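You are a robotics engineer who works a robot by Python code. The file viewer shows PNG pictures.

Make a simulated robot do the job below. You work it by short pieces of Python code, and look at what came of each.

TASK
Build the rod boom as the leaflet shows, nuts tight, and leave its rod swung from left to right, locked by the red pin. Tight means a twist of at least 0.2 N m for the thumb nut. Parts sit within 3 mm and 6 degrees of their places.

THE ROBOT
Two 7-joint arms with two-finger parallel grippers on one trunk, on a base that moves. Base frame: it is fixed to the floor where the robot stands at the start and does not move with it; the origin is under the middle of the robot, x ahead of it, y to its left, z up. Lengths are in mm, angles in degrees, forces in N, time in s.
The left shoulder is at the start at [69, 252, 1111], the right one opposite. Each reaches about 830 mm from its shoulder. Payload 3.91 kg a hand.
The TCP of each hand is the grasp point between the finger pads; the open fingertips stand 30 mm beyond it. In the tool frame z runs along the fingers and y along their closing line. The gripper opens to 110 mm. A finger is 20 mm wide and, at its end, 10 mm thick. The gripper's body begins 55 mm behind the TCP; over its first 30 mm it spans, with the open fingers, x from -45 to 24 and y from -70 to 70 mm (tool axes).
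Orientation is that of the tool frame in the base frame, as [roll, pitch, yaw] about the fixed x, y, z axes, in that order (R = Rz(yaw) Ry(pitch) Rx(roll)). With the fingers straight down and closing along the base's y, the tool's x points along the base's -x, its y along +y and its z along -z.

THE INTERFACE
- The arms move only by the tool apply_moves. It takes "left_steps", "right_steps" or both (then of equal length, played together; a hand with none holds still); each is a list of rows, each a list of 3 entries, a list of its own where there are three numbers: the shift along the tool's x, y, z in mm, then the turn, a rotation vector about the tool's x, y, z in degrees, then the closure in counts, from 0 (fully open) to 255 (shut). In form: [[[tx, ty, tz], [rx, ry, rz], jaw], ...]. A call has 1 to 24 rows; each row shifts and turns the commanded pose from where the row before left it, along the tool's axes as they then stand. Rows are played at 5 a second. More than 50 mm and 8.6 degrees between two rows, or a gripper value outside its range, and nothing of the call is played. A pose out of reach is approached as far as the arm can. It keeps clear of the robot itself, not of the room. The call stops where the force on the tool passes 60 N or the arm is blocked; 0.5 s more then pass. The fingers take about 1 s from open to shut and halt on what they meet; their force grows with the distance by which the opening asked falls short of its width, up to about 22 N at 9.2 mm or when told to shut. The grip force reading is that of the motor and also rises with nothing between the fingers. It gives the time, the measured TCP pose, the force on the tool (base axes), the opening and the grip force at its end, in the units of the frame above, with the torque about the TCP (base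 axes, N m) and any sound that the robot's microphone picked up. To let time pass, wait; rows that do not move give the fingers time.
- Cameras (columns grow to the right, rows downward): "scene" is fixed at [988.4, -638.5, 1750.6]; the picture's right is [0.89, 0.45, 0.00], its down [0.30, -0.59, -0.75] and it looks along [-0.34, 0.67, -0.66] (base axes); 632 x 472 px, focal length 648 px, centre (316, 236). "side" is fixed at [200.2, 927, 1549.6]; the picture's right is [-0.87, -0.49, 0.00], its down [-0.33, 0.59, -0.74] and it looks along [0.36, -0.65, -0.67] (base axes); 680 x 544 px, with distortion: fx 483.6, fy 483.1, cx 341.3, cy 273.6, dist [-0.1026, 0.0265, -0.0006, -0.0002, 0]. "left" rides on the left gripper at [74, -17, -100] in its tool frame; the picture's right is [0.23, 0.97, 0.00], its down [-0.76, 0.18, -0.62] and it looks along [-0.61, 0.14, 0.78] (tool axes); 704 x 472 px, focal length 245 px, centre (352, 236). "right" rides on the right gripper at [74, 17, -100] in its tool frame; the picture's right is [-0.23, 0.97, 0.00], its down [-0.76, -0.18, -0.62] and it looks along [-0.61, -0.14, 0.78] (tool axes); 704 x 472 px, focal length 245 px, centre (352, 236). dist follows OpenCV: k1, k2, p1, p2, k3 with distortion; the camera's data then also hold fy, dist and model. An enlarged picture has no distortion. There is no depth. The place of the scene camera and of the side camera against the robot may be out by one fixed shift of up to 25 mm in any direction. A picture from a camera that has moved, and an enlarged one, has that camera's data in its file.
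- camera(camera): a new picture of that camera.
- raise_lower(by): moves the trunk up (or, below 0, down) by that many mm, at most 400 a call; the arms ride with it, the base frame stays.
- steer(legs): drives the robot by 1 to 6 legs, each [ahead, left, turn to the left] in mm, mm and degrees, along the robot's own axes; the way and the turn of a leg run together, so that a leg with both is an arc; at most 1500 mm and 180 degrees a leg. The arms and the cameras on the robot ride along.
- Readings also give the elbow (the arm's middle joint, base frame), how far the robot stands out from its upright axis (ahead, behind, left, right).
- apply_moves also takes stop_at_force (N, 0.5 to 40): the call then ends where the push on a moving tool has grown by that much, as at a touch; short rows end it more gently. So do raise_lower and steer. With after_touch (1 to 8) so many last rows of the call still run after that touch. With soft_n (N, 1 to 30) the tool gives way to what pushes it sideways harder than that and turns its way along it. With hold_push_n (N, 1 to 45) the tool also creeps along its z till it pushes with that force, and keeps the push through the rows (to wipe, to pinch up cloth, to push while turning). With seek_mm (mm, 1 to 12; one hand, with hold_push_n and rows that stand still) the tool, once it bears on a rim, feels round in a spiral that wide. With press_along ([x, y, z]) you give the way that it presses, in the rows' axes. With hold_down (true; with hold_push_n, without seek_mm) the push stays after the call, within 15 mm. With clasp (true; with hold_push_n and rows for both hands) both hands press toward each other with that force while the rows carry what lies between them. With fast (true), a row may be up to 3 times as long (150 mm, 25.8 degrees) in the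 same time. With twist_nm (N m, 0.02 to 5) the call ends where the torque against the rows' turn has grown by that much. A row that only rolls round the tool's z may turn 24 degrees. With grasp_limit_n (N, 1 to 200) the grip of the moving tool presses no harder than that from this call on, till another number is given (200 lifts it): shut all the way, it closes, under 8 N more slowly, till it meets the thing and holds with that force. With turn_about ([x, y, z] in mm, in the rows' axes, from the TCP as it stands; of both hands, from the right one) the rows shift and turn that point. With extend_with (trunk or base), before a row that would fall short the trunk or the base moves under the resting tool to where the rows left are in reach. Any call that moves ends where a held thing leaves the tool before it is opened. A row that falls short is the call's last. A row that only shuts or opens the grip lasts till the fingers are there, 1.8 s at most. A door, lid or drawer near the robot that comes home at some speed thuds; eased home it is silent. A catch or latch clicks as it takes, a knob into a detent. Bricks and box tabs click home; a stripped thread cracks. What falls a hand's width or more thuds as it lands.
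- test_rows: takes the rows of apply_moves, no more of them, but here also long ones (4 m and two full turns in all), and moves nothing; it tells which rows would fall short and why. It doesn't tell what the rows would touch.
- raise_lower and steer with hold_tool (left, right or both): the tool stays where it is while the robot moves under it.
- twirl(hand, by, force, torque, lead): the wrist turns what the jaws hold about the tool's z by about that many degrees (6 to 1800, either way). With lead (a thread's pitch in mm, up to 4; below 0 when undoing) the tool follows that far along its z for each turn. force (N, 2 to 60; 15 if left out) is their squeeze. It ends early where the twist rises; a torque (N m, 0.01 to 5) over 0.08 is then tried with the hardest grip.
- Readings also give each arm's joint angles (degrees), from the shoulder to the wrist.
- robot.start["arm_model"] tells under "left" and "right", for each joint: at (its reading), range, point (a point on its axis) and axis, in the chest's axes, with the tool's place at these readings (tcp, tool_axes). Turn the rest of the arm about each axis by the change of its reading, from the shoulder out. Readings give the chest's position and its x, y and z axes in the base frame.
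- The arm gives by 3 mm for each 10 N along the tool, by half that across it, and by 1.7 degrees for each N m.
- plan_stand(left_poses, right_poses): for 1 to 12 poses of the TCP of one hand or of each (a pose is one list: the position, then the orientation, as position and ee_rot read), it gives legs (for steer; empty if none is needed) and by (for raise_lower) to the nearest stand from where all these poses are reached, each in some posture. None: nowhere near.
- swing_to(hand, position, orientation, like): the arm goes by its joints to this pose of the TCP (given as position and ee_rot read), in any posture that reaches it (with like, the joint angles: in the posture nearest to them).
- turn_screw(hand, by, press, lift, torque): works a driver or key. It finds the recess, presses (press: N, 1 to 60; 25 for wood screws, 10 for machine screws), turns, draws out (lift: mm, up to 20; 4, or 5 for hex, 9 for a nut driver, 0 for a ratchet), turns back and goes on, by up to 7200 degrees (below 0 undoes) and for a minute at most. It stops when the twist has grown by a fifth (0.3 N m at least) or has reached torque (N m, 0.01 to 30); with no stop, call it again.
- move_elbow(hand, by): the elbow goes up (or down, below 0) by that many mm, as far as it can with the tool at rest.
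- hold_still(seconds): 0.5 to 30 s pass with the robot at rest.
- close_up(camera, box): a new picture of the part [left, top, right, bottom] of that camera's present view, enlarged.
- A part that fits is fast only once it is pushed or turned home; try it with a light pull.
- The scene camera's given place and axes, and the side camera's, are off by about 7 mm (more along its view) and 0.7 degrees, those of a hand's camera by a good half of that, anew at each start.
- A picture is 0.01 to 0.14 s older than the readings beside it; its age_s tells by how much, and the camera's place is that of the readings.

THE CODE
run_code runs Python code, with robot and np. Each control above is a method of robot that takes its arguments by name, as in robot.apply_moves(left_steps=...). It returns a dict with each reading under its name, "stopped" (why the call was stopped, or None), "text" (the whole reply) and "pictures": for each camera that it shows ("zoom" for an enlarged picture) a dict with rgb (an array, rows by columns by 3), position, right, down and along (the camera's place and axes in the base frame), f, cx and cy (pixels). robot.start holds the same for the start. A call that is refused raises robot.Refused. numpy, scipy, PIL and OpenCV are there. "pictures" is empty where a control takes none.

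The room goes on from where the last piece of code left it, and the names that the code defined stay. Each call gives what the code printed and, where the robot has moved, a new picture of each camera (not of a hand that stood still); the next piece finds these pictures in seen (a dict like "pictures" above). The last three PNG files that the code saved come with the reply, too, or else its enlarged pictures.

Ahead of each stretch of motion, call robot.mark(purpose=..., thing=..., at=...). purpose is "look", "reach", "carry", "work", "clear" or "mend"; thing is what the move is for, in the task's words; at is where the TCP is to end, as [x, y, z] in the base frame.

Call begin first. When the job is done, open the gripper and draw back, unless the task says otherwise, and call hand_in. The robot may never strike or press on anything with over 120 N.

Request:
begin()

```text
The code runs in /workdir/runs/start0.
time_s: 0.0
left_position: [373.4, 370.8, 1134.8]
left_ee_rot: [-180.0, 0.0, -179.9]
left_ft_force: [-0.7, -0.1, 0.3]
left_moment: [0.02, 0.0, 0.01]
left_grip_width: 109.9
left_grasp_force: 0.1
left_joint angles: [11.9, 112.8, 44.7, 116.3, -58.3, 101.7, -138.1]
left_elbow: [134.0, 552.1, 1244.4]
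right_position: [364.7, 6.2, 1189.2]
right_ee_rot: [-180.0, -0.1, -180.0]
right_ft_force: [-0.3, 0.3, 0.6]
right_moment: [0.0, 0.03, -0.02]
right_grip_width: 110.2
right_grasp_force: 0.1
right_joint angles: [138.9, 7.4, -63.5, 95.3, 114.8, -115.2, 98.3]
right_elbow: [377.8, -268.6, 1235.5]
trunk travel left (down, up): [-375.0, 139.0]
robot x, y, heading: [0.4, -2.7, -0.0]
stands out: [450.0, 300.0, 628.0, 333.0]
chest position: [50.8, 0.7, 1120.4]
chest axes: [[0.8749, 0.0, -0.4843], [0.0, 1.0, 0.0], [0.4843, 0.0, 0.8749]]
at 0 s; pictures: scene, right, left, side
```

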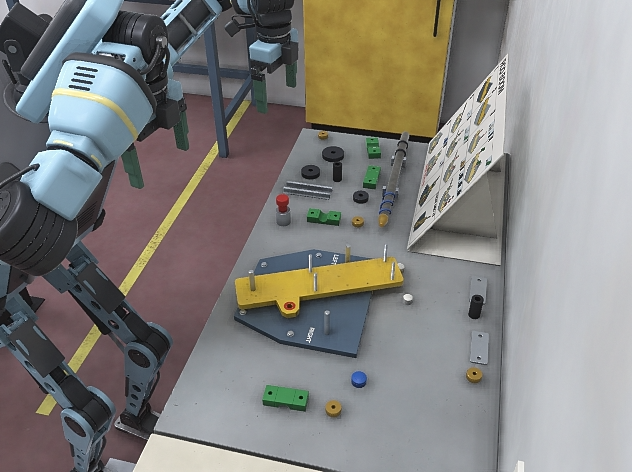

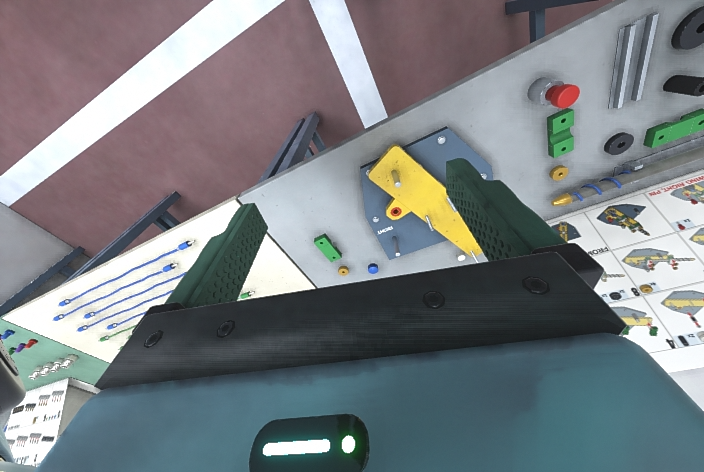

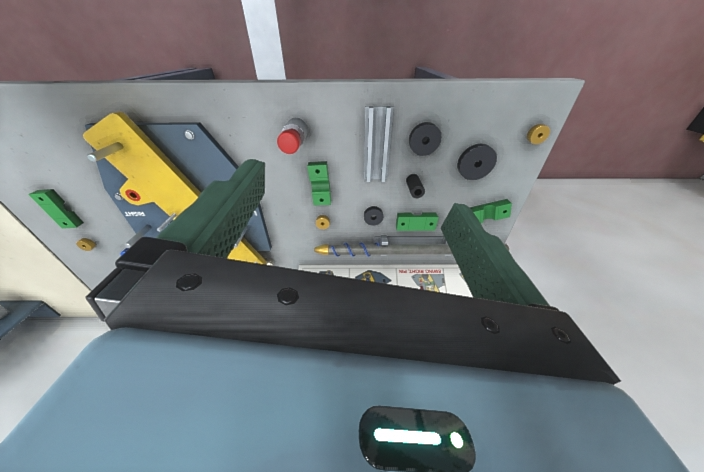

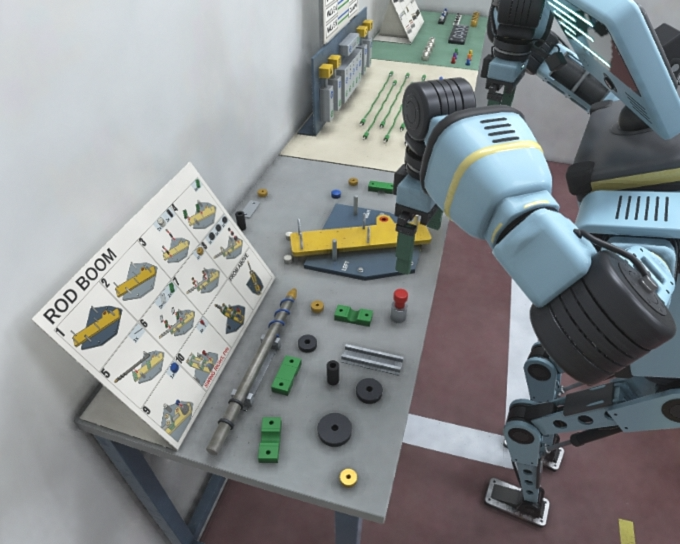

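```python
from PIL import Image
import cv2, json
print(robot.start.keys())
print(robot.start['arm_model'])
def save(rgb,name,scale=1):
    im=Image.fromarray(np.asarray(rgb).astype(np.uint8))
    if scale!=1: im=im.resize((int(im.width*scale),int(im.height*scale)),Image.LANCZOS)
    im.save(name)
r=robot.close_up(camera='side',box=[20,150,290,460])
z=r['pictures']['zoom']; print(z['rgb'].shape,{k:v for k,v in z.items() if k!='rgb'})
print(r['text'])
```

```text
dict_keys(['stopped', 'text', 'time_s', 'left_position', 'left_ee_rot', 'left_ft_force', 'left_moment', 'left_grip_width', 'left_grasp_force', 'left_joint angles', 'left_elbow', 'right_position', 'right_ee_rot', 'right_ft_force', 'right_moment', 'right_grip_width', 'right_grasp_force', 'right_joint angles', 'right_elbow', 'trunk travel left (down, up)', 'robot x, y, heading', 'stands out', 'chest position', 'chest axes', 'pictures', 'arm_model'])
{'left': {'at': [11.86, 112.85, 44.69, 116.3, -58.32, 101.73, -138.08], 'range': [[-66.0, 170.0], [-23.0, 147.0], [-147.0, 147.0], [2.0, 144.0], [-164.0, 164.0], [-115.0, 115.0], [-172.0, 172.0]], 'point': [[20.0, 182.0, 0.0], [20.0, 252.0, 0.0], [12.0, 344.0, 37.9], [10.3, 550.5, 149.9], [68.7, 507.5, 222.7], [181.4, 371.0, 333.7], [208.1, 371.0, 285.6]], 'axis': [[0.0, -1.0, 0.0], [0.9787, 0.0, 0.2055], [0.0798, -0.9216, -0.38], [0.8229, 0.276, -0.4966], [-0.5396, 0.6531, -0.5313], [0.5834, 0.745, 0.3233], [-0.4846, -0.0001, 0.8748]], 'slides': [False, False, False, False, False, False, False], 'tcp': [273.5, 371.0, 167.5], 'tool_axes': [[-0.8748, -0.0015, -0.4846], [-0.0013, 1.0, -0.0006], [0.4846, 0.0001, -0.8748]]}, 'right': {'at': [138.92, 7.37, -63.51, 95.3, 114.78, -115.17, 98.27], 'range': [[-66.0, 170.0], [-23.0, 147.0], [-147.0, 147.0], [2.0, 144.0], [-164.0,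 164.0], [-115.0, 115.0], [-172.0, 172.0]], 'point': [[20.0, -182.0, 0.0], [20.0, -252.0, 0.0], [85.1, -264.8, 74.6], [229.0, -268.1, 260.2], [216.3, -181.4, 314.0], [149.5, 5.7, 378.5], [176.1, 5.7, 330.4]], 'axis': [[0.0, -1.0, 0.0], [0.7538, 0.0, -0.6571], [0.6516, -0.1283, 0.7476], [-0.7123, -0.4424, 0.5449], [-0.3199, 0.8956, 0.309], [0.8658, 0.1439, 0.4793], [0.4843, 0.0, -0.8749]], 'slides': [False, False, False, False, False, False, False], 'tcp': [241.5, 5.7, 212.3], 'tool_axes': [[-0.8749, 0.0, -0.4843], [-0.0001, 1.0, 0.0], [0.4843, 0.0, -0.8749]]}}
(545, 680, 3) {'position': array([ 200.2,  927. , 1549.6]), 'right': array([-0.8735, -0.4868,  0.    ]), 'down': array([-0.3283,  0.589 , -0.7384]), 'along': array([ 0.3595, -0.645 , -0.6743]), 'f': 804.3, 'cx': 613.2, 'cy': 215.8, 'age_s': 0.1}
1.66 times; it has an f, cx and cy of its own
at 0 s; pictures: 002_zoom.png
```

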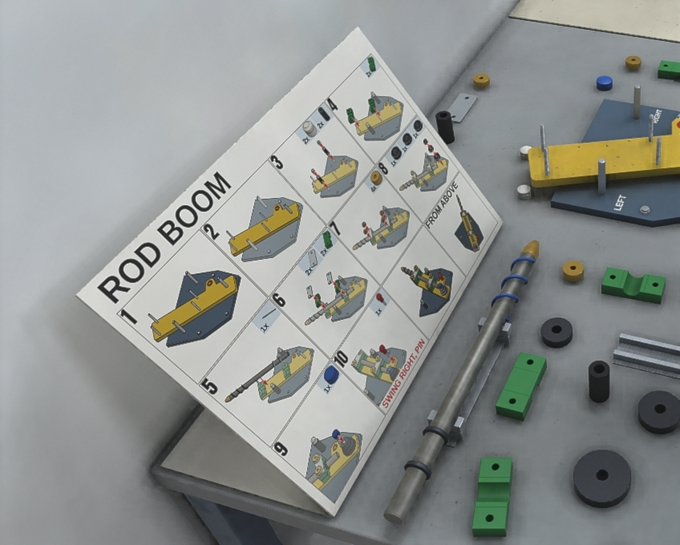

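```python
def zoom(cam,box):
    r=robot.close_up(camera=cam,box=[float(b) for b in box])
    return r['pictures']['zoom']
def ray(p,u,v):
    d=np.array(p['right'])*(u-p['cx'])/p['f']+np.array(p['down'])*(v-p['cy'])/p['f']+np.array(p['along'])
    return d/np.linalg.norm(d)
def proj(p,X):
    X=np.asarray(X,float); d=X-np.array(p['position'])
    a=d@np.array(p['along'])
    return np.stack([p['cx']+p['f']*(d@np.array(p['right']))/a, p['cy']+p['f']*(d@np.array(p['down']))/a],-1)
def onz(p,u,v,z):
    d=ray(p,u,v); o=np.array(p['position']); return o+d*(z-o[2])/d[2]
def tri(obs):
    A=np.zeros((3,3));b=np.zeros(3)
    for p,u,v in obs:
        d=ray(p,u,v);M=np.eye(3)-np.outer(d,d);A+=M;b+=M@np.array(p['position'])
    X=np.linalg.solve(A,b)
    return X,[np.linalg.norm((np.eye(3)-np.outer(ray(p,u,v),ray(p,u,v)))@(X-p['position'])) for p,u,v in obs]
zl=z
corn=np.array([[76,294],[358,27],[502,222],[334,516]],float)
dirs=[ray(zl,*c) for c in corn]
tiles=[]
for y0 in range(150,460,70):
    for x0 in range(20,290,90):
        tiles.append(zoom('side',[x0,y0,x0+113,y0+90]))
print(len(tiles),tiles[0]['rgb'].shape,tiles[0]['f'])
W,H=2400,1650
# homography from rectified to zl pixels
Hm=cv2.getPerspectiveTransform(np.float32([[0,0],[W,0],[W,H],[0,H]]),np.float32(corn))
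uu,vv=np.meshgrid(np.arange(W),np.arange(H))
P=np.stack([uu,vv,np.ones_like(uu)],-1)@Hm.T;P=P[...,:2]/P[...,2:]
D=((P[...,0:1]-zl['cx'])/zl['f'])*zl['right']+((P[...,1:2]-zl['cy'])/zl['f'])*zl['down']+zl['along']
acc=np.zeros((H,W,3));wt=np.zeros((H,W,1))
for t in tiles:
    q=proj(t,D+t['position']).astype(np.float32)
    h,w=t['rgb'].shape[:2]
    m=np.clip(np.minimum(np.minimum(q[...,0],w-1-q[...,0]),np.minimum(q[...,1],h-1-q[...,1])),0,30)[...,None]
    acc+=cv2.remap(t['rgb'],q[...,0],q[...,1],cv2.INTER_CUBIC)*m;wt+=m
leaf=(acc/np.maximum(wt,1e-6)).astype(np.uint8)
save(leaf,'leaf.png',0.6)
```

```text
15 (545, 680, 3) 2624.1
at 0 s; pictures: leaf.png
```

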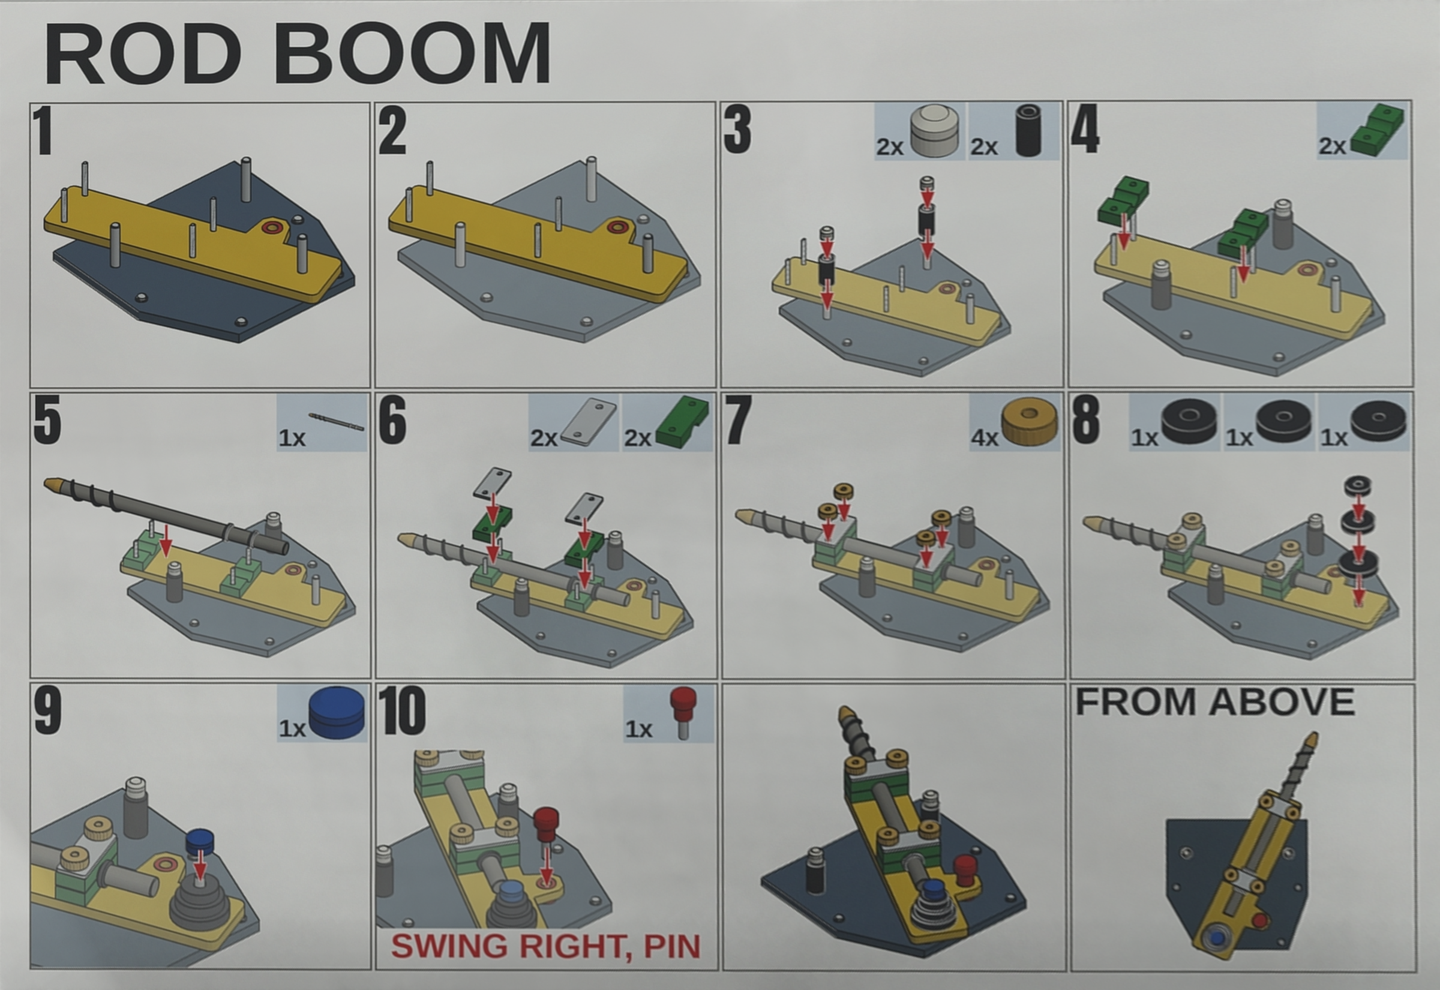

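```python
save(leaf[160:650,1190:2370],'l1.png',1.3)
save(leaf[650:1140,30:1210],'l2.png',1.3)
save(leaf[650:1140,1190:2370],'l3.png',1.3)
```

```text
at 0 s; pictures: l1.png, l2.png, l3.png
```

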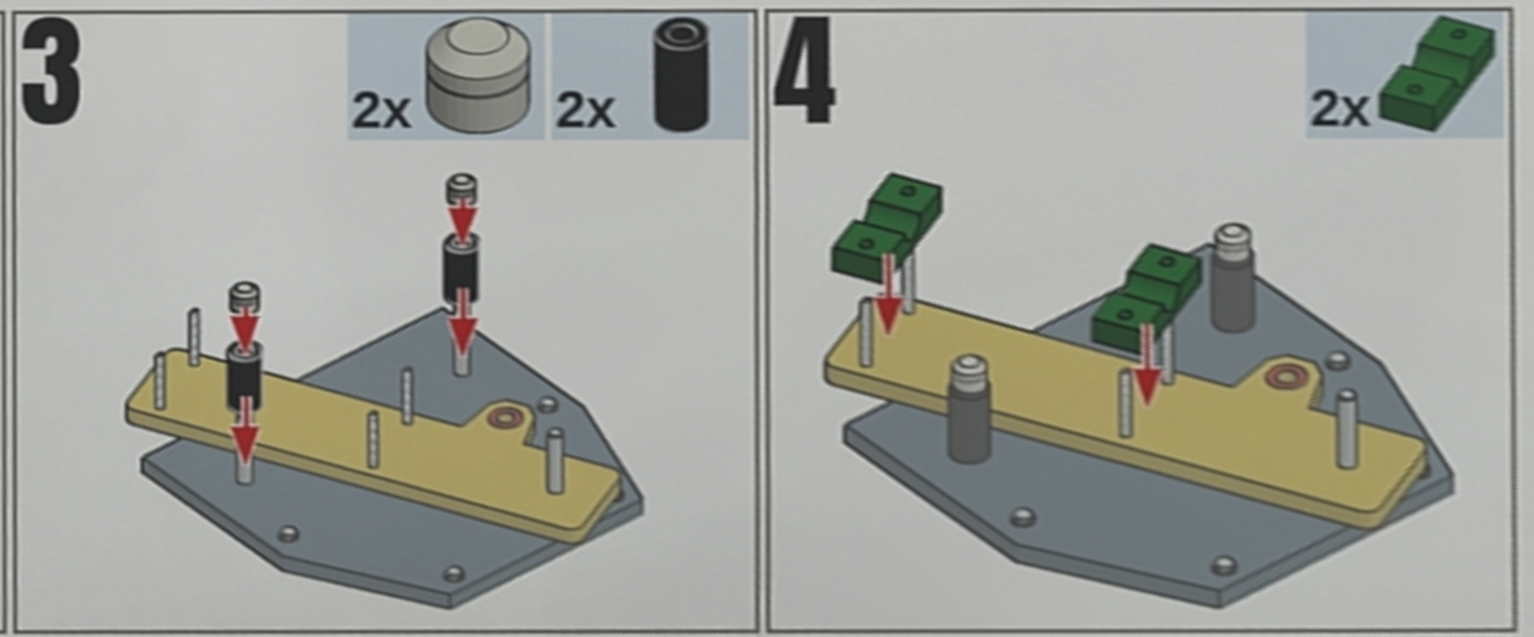

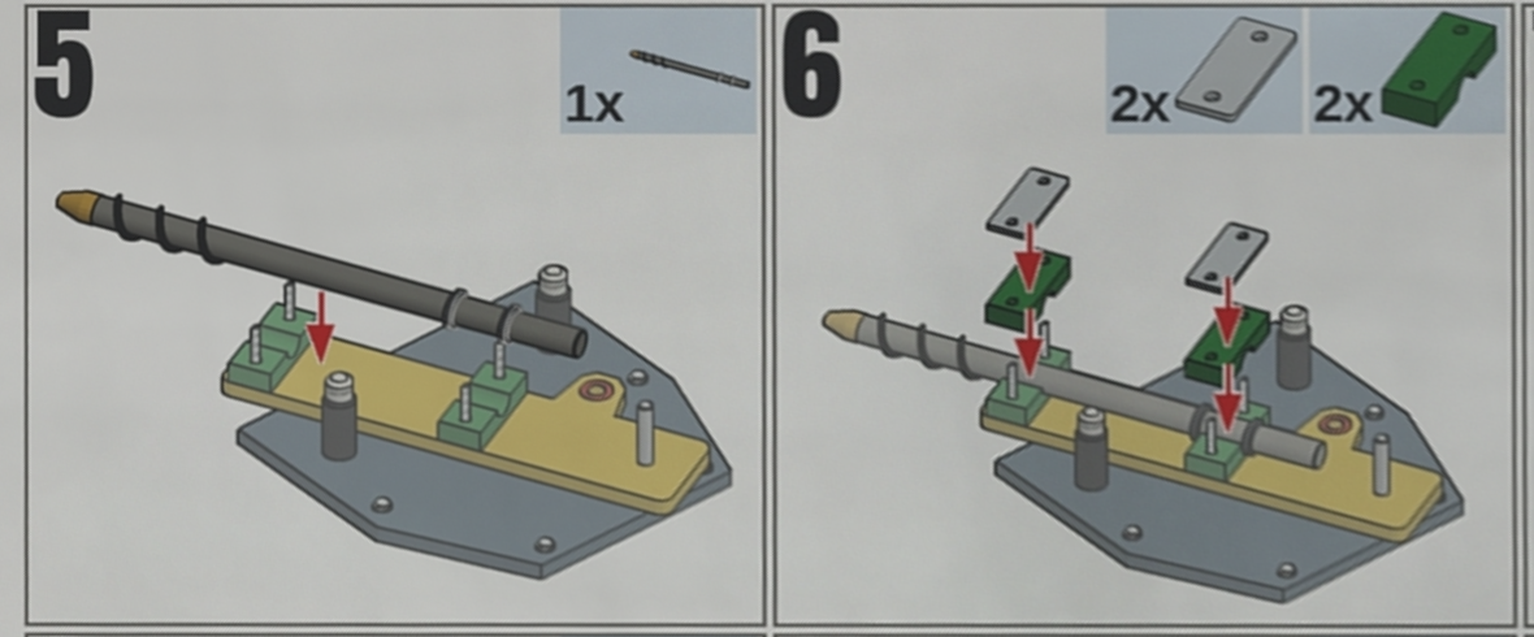

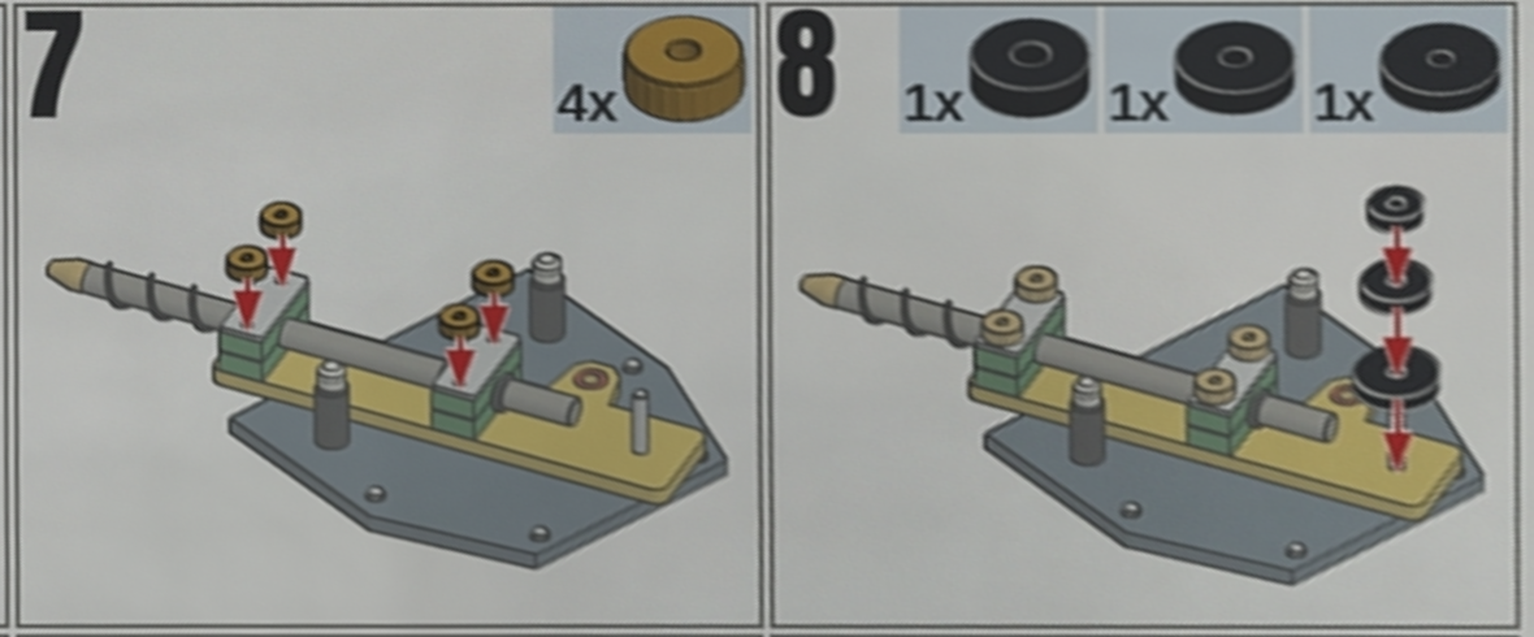

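```python
save(leaf[1130:1630,30:1210],'l4.png',1.3)
save(leaf[1130:1630,1190:2370],'l5.png',1.3)
save(leaf[160:650,30:1210],'l0.png',1.3)
```

```text
at 0 s; pictures: l4.png, l5.png, l0.png
```

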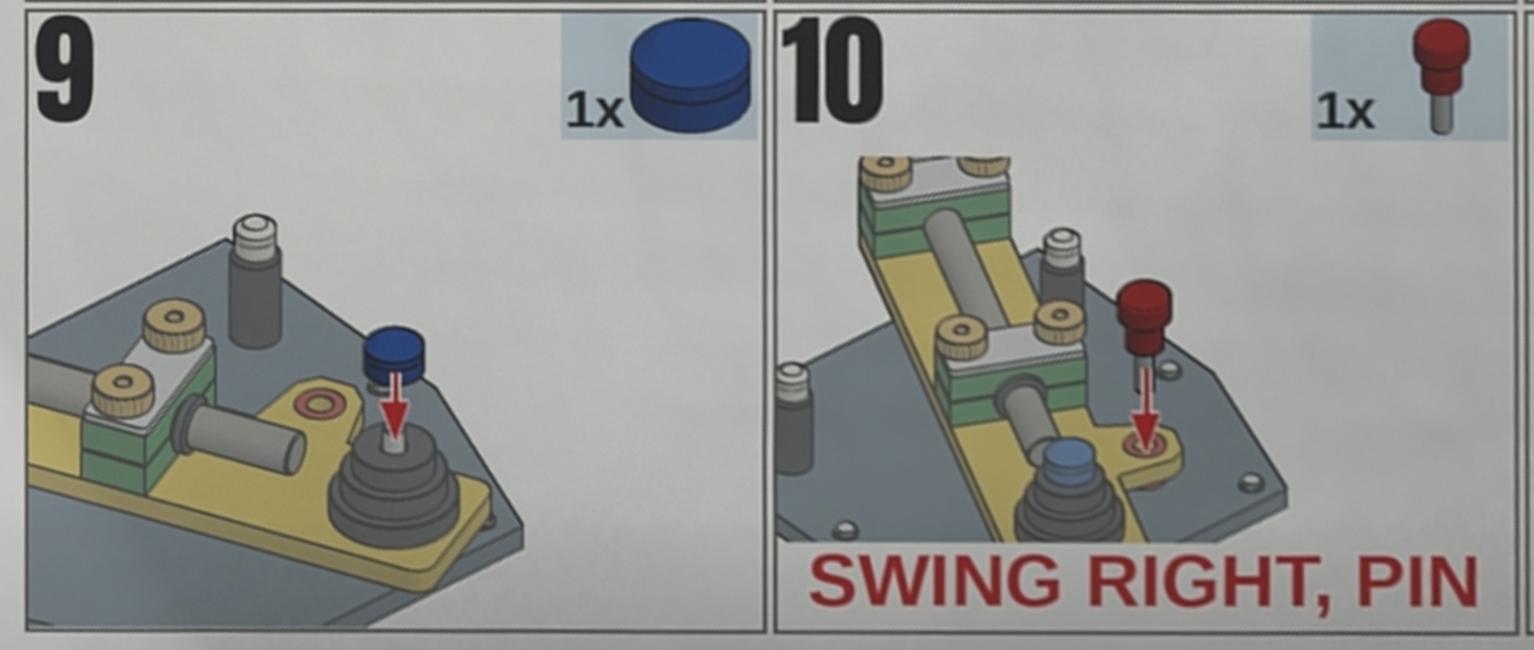

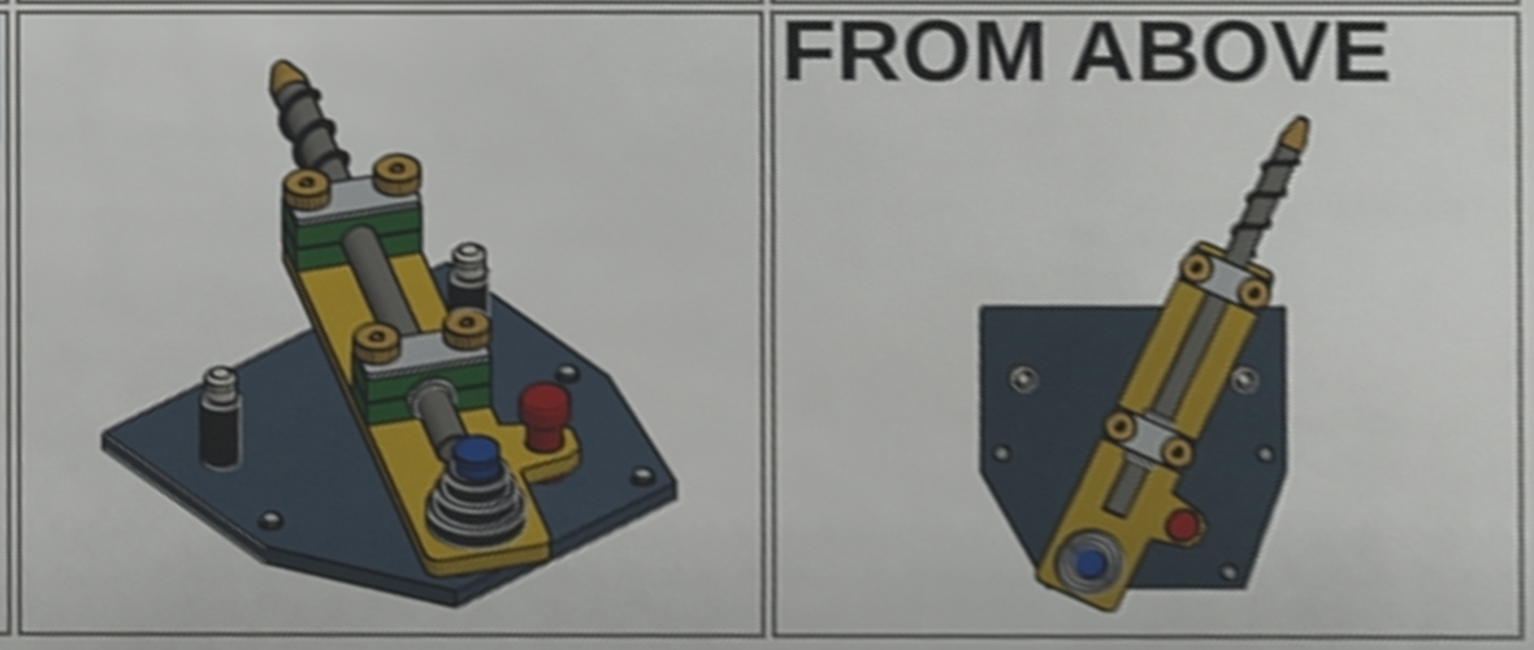

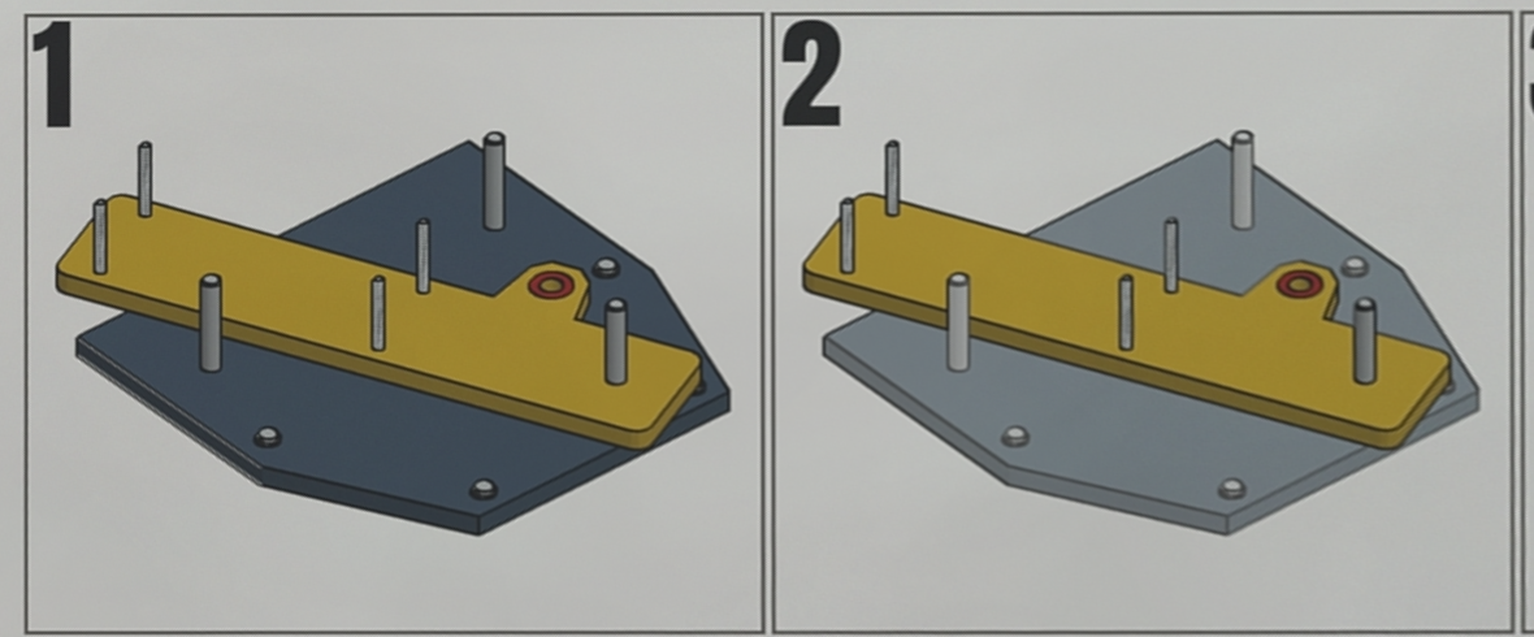

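```python
S1=zoom('scene',[220,230,430,387]);S2=zoom('scene',[260,120,430,247]);S3=zoom('scene',[330,260,520,402])
save(S1['rgb'],'s1.png',2);save(S2['rgb'],'s2.png',2);save(S3['rgb'],'s3.png',2)
```

```text
at 0 s; pictures: s1.png, s2.png, s3.png
```

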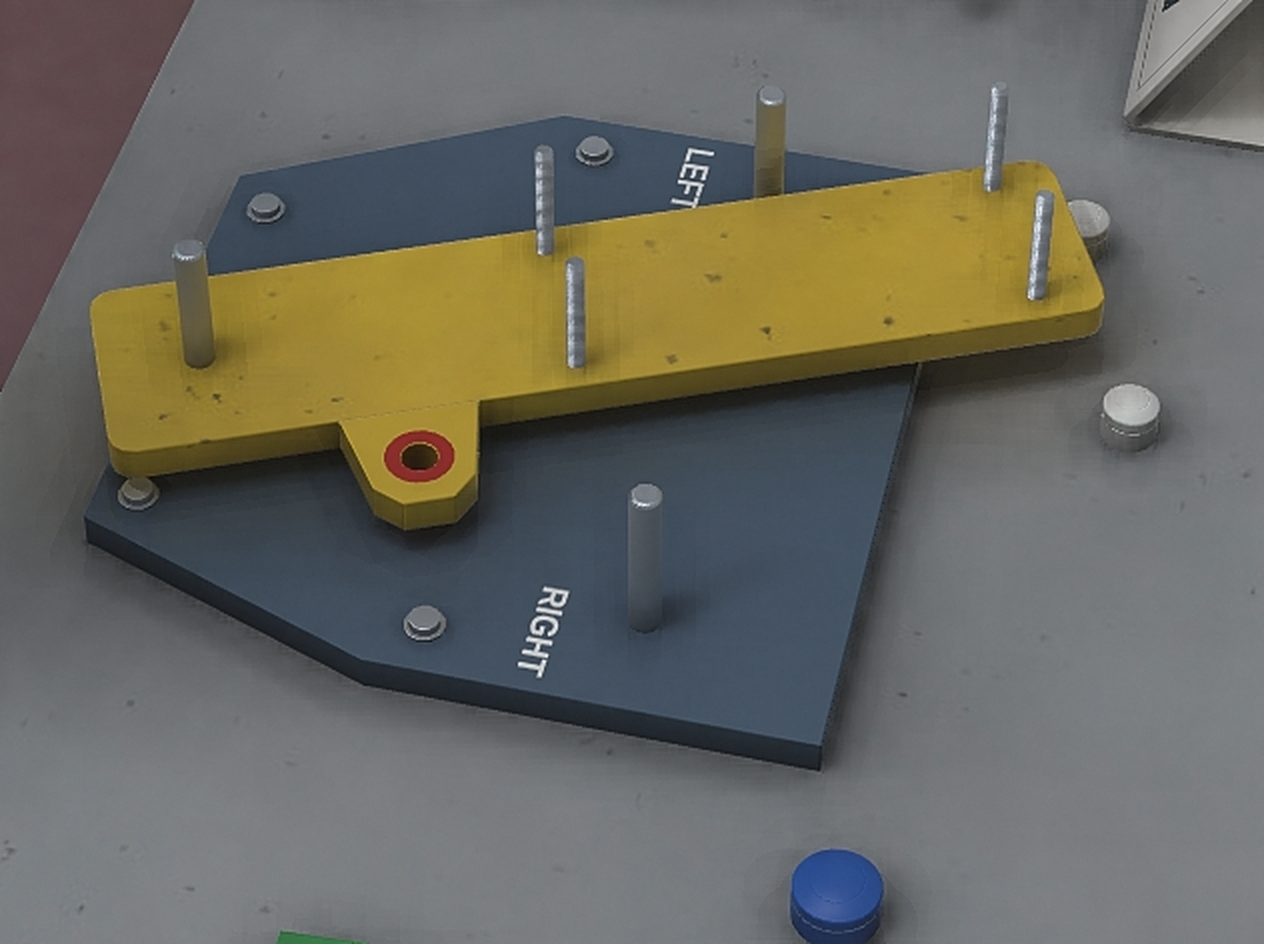

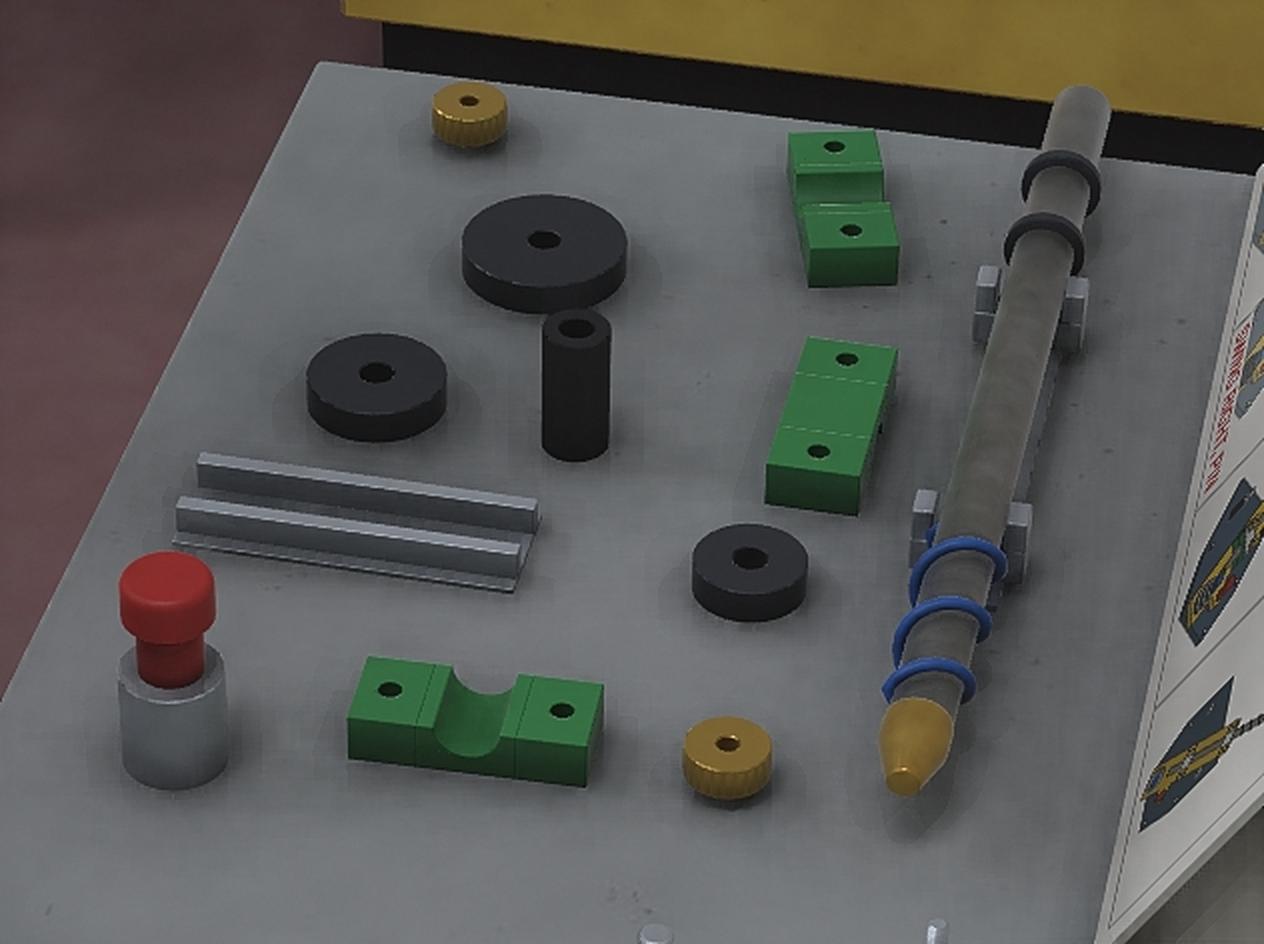

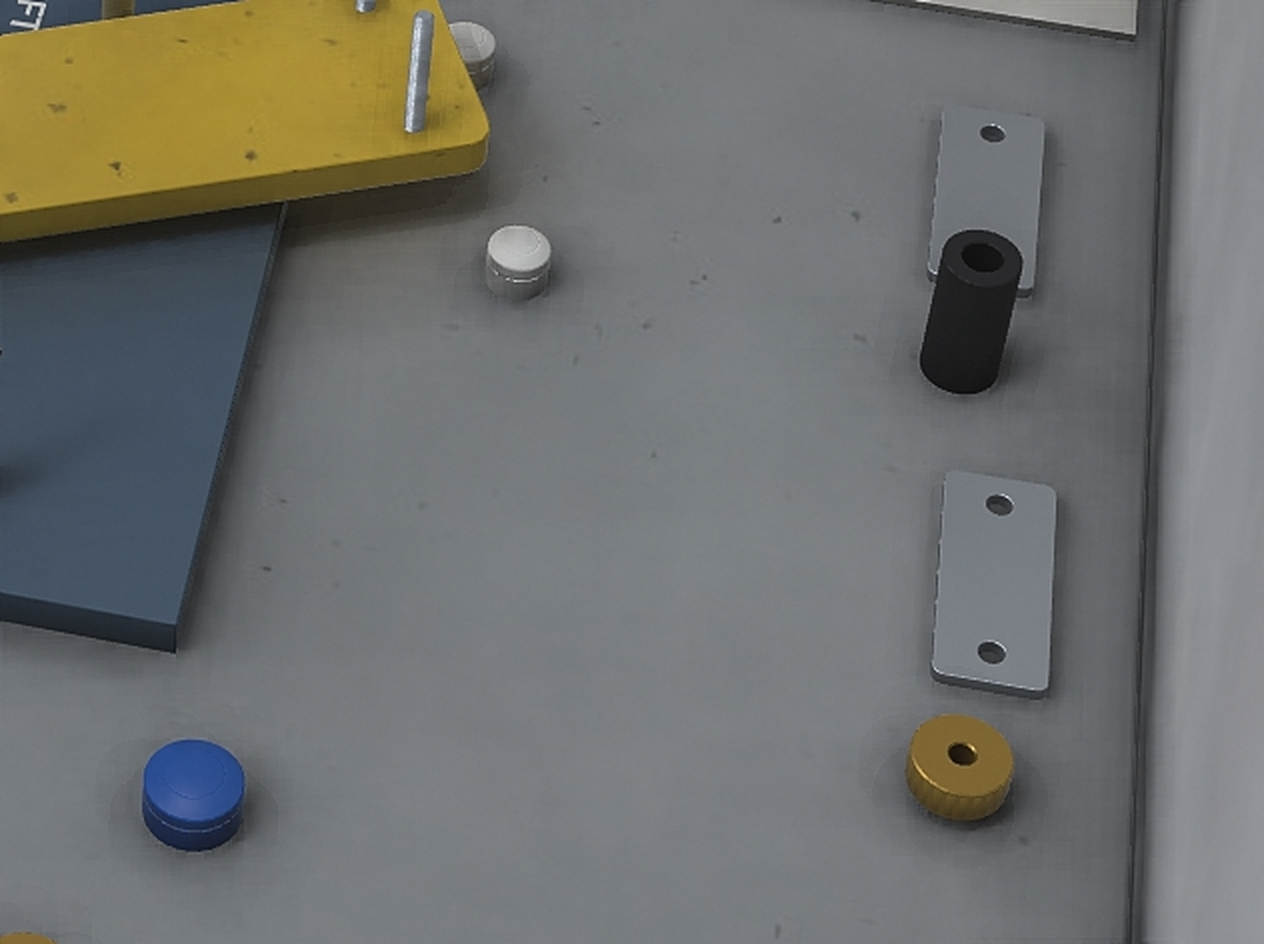

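```python
D1=zoom('side',[270,170,450,314]);D2=zoom('side',[195,280,445,500]);D3=zoom('side',[220,160,400,260])
save(D1['rgb'],'d1.png',2);save(D2['rgb'],'d2.png',2);save(D3['rgb'],'d3.png',2)
```

```text
at 0 s; pictures: d1.png, d2.png, d3.png
```

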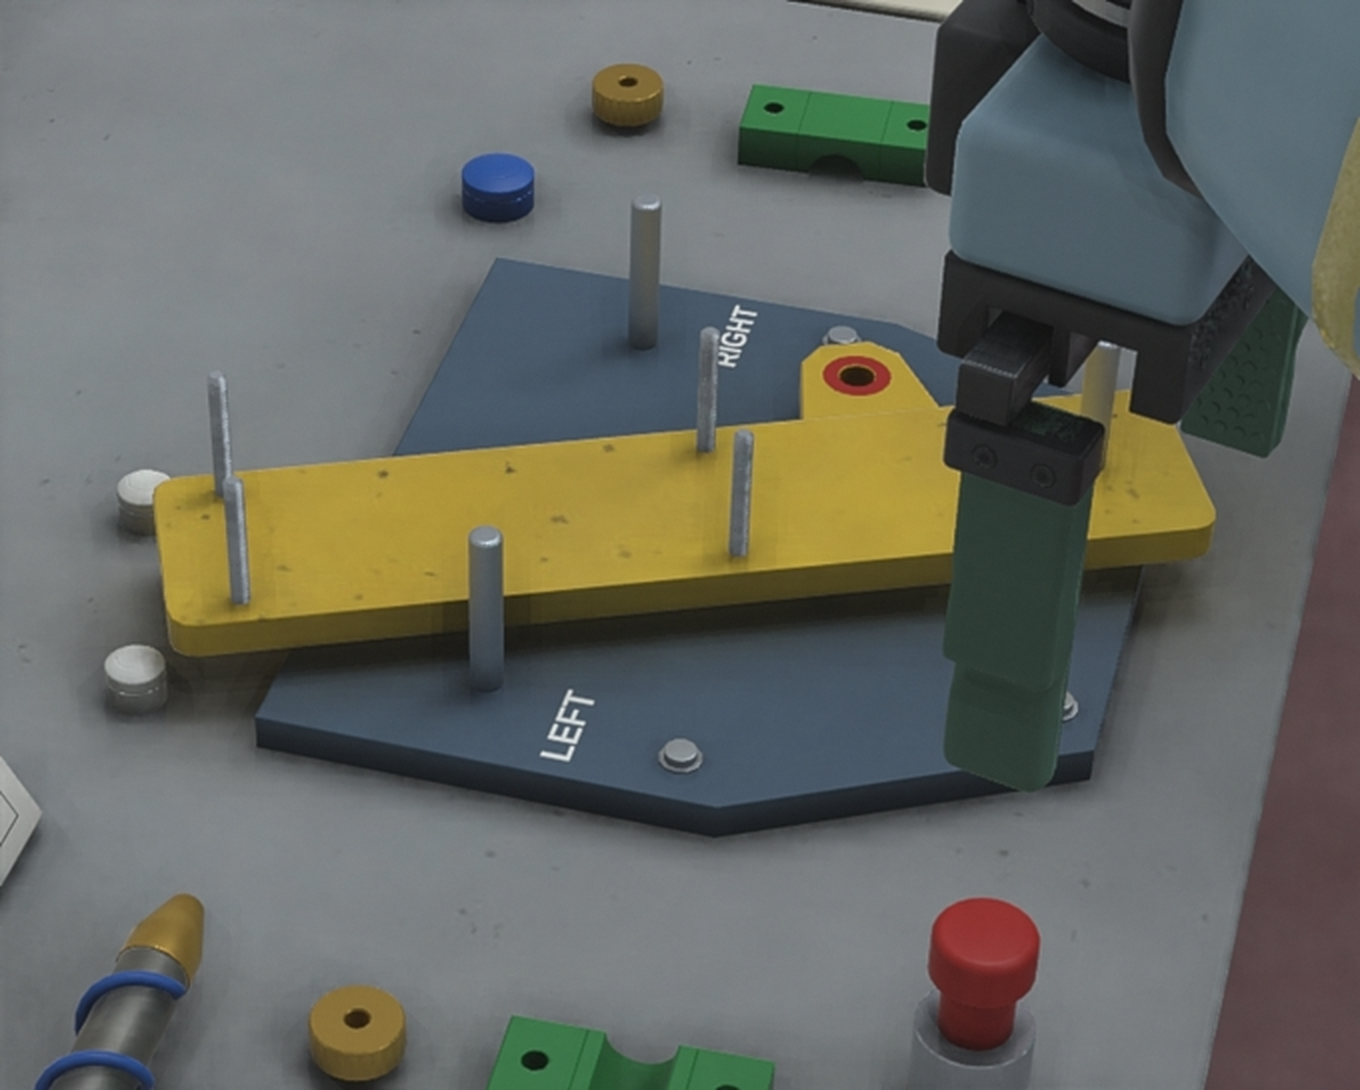

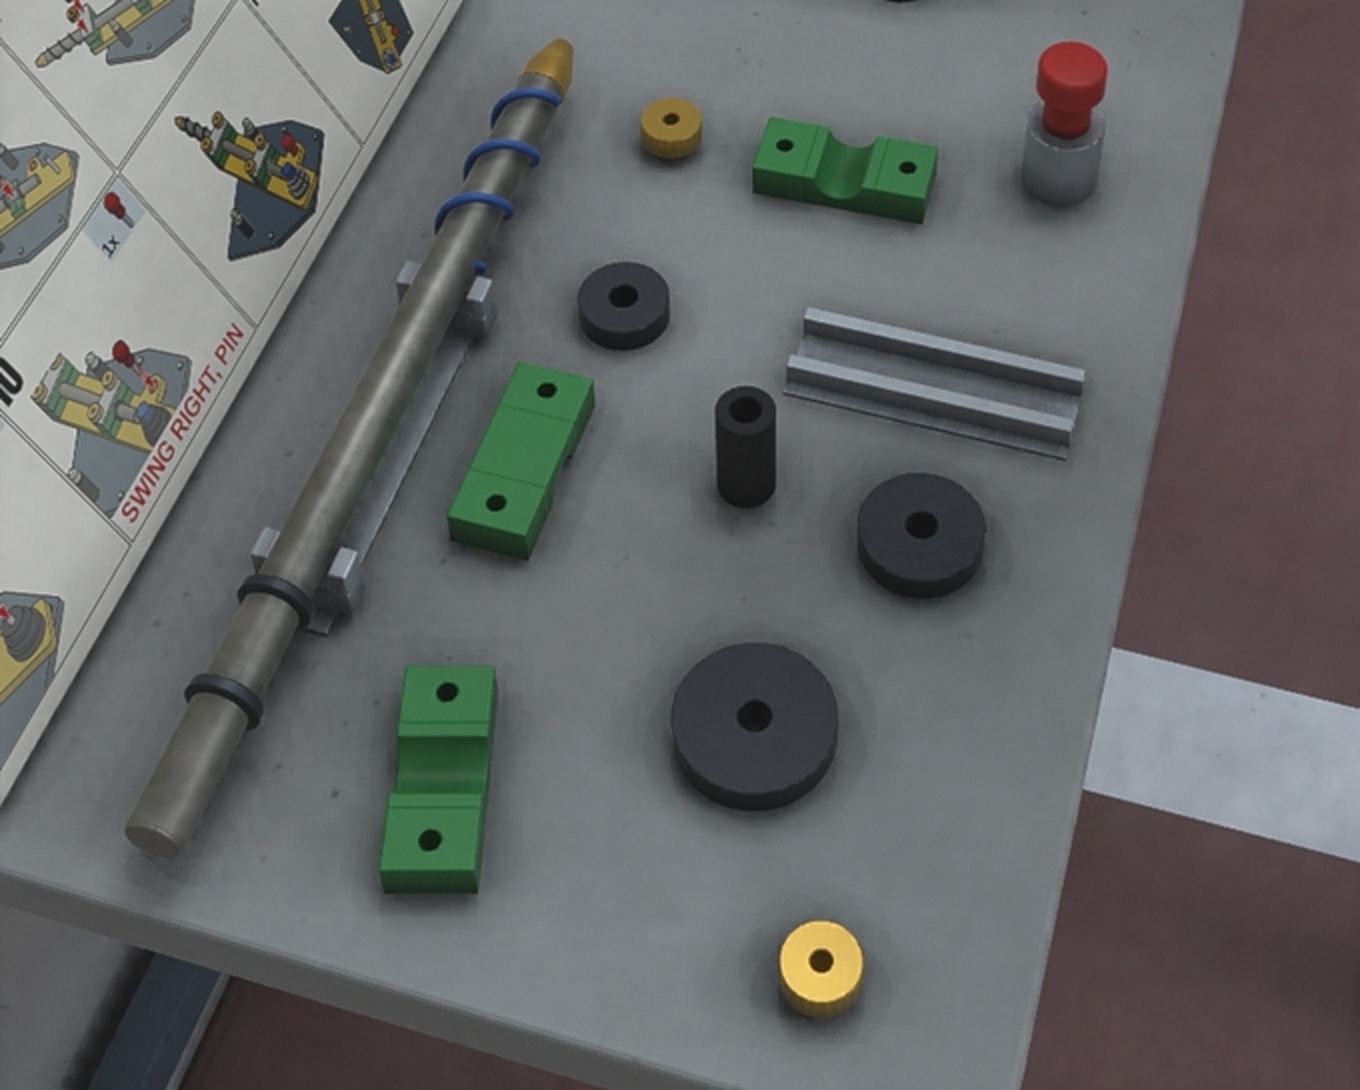

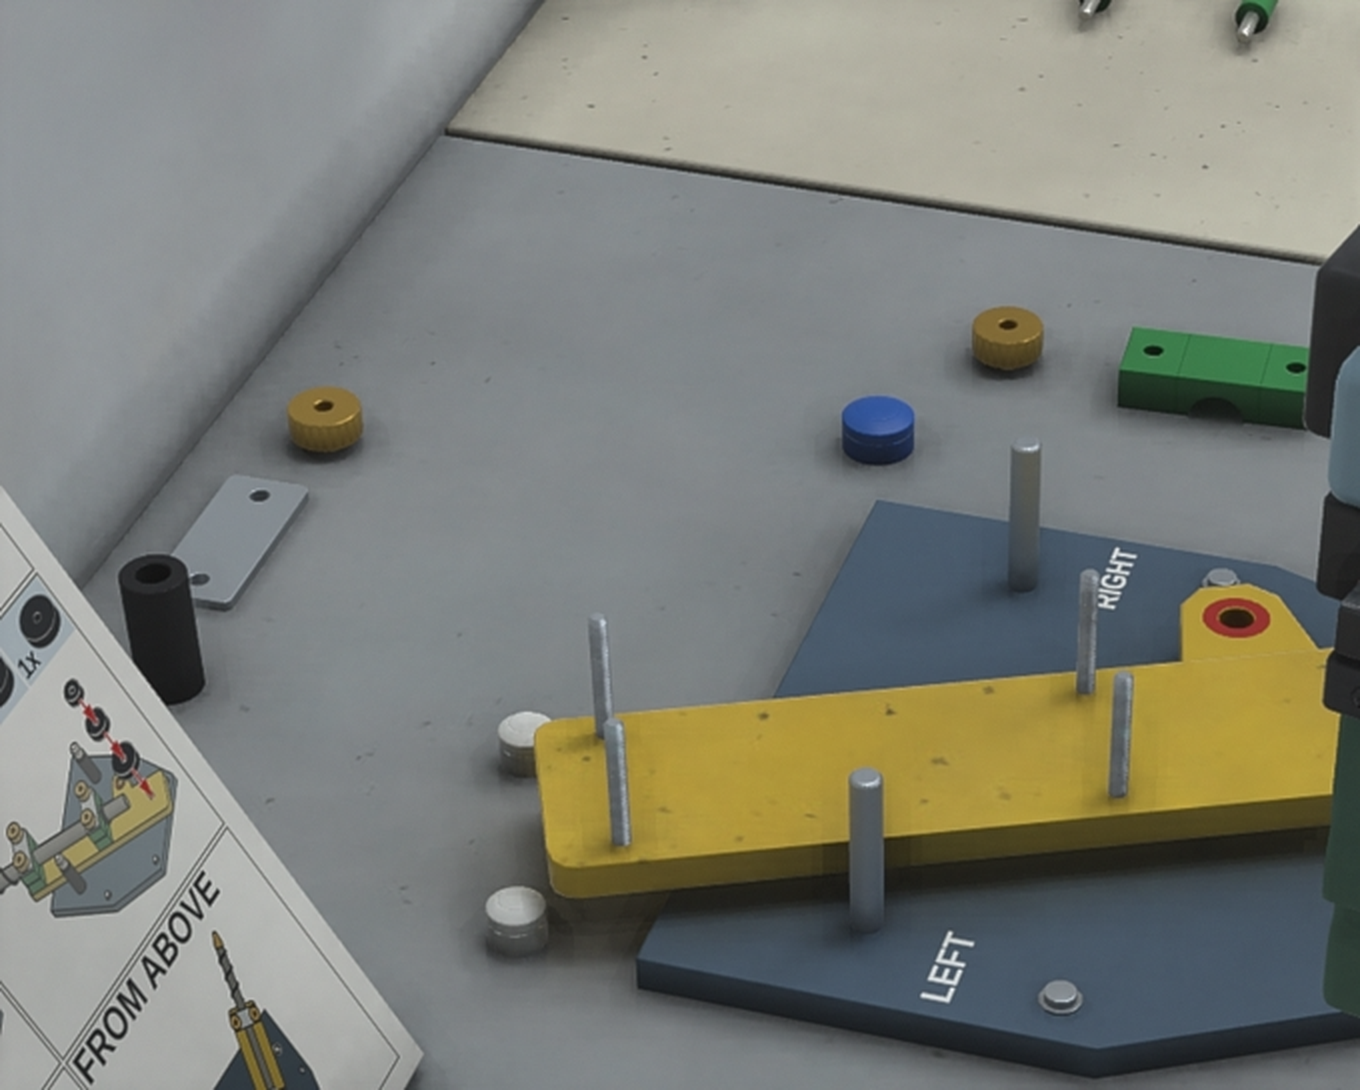

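```python
L1=zoom('left',[20,90,280,264]);L2=zoom('left',[260,90,560,290]);R1=zoom('right',[300,120,540,290]);R2=zoom('right',[510,0,704,220])
save(L1['rgb'],'l1.png',2);save(L2['rgb'],'l2.png',2);save(R1['rgb'],'r1.png',2)
for p in (L1,L2,R1,R2,S1,D1): print({k:v for k,v in p.items() if k!='rgb'})
for k,p in robot.start['pictures'].items(): print(k,{k:v for k,v in p.items() if k!='rgb'})
```

```text
{'position': array([ 298.7,  354.5, 1234.7]), 'right': array([-2.281e-01,  9.736e-01, -9.000e-04]), 'down': array([0.7608, 0.1787, 0.624 ]), 'along': array([ 0.6076,  0.1417, -0.7815]), 'f': 664.5, 'cx': 899.0, 'cy': 395.8, 'age_s': 0.108}
{'position': array([ 298.7,  354.5, 1234.7]), 'right': array([-2.281e-01,  9.736e-01, -9.000e-04]), 'down': array([0.7608, 0.1787, 0.624 ]), 'along': array([ 0.6076,  0.1417, -0.7815]), 'f': 575.9, 'cx': 215.9, 'cy': 343.9, 'age_s': 0.108}
{'position': array([ 292. ,   24.7, 1288. ]), 'right': array([ 2.280e-01,  9.737e-01, -4.000e-04]), 'down': array([ 0.7615, -0.178 ,  0.6233]), 'along': array([ 0.6068, -0.1423, -0.782 ]), 'f': 681.4, 'cx': 163.2, 'cy': 322.1, 'age_s': 0.078}
{'position': array([ 292. ,   24.7, 1288. ]), 'right': array([ 2.280e-01,  9.737e-01, -4.000e-04]), 'down': array([ 0.7615, -0.178 ,  0.6233]), 'along': array([ 0.6068, -0.1423, -0.782 ]), 'f': 526.5, 'cx': -51.2, 'cy': 506.3, 'age_s': 0.078}
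{'position': array([ 988.4, -638.5, 1750.6]), 'right': array([0.8922, 0.4516, 0.    ]), 'down': array([ 0.2967, -0.5861, -0.754 ]), 'along': array([-0.3405,  0.6727, -0.6569]), 'f': 1949.3, 'cx': 288.9, 'cy': 18.0, 'age_s': 0.106}
{'position': array([ 200.2,  927. , 1549.6]), 'right': array([-0.8735, -0.4868,  0.    ]), 'down': array([-0.3283,  0.589 , -0.7384]), 'along': array([ 0.3595, -0.645 , -0.6743]), 'f': 1811.9, 'cx': 268.7, 'cy': 392.4, 'age_s': 0.1}
scene {'position': array([ 988.4, -638.5, 1750.6]), 'right': array([0.8922, 0.4516, 0.    ]), 'down': array([ 0.2967, -0.5861, -0.754 ]), 'along': array([-0.3405,  0.6727, -0.6569]), 'f': 648.4, 'cx': 316.0, 'cy': 236.0, 'age_s': 0.106}
right {'position': array([ 292. ,   24.7, 1288. ]), 'right': array([ 2.280e-01,  9.737e-01, -4.000e-04]), 'down': array([ 0.7615, -0.178 ,  0.6233]), 'along': array([ 0.6068, -0.1423, -0.782 ]), 'f': 245.4, 'cx': 352.0, 'cy': 236.0, 'age_s': 0.078}
left {'position': array([ 298.7,  354.5, 1234.7]), 'right': array([-2.281e-01,  9.736e-01, -9.000e-04]), 'down': array([0.7608, 0.1787, 0.624 ]), 'along': array([ 0.6076,  0.1417, -0.7815]), 'f': 245.4, 'cx': 352.0, 'cy': 236.0, 'age_s': 0.108}
side {'position': array([ 200.2,  927. , 1549.6]), 'right': array([-0.8735, -0.4868,  0.    ]), 'down': array([-0.3283,  0.589 , -0.7384]), 'along': array([ 0.3595, -0.645 , -0.6743]), 'f': 483.6, 'cx': 341.3, 'cy': 273.6, 'fy': 483.1, 'dist': array([-0.1026,  0.0265, -0.0006, -0.0002,  0.    ]), 'model': 'radial', 'age_s': 0.1}
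at 0 s; pictures: l1.png, l2.png, r1.png
```

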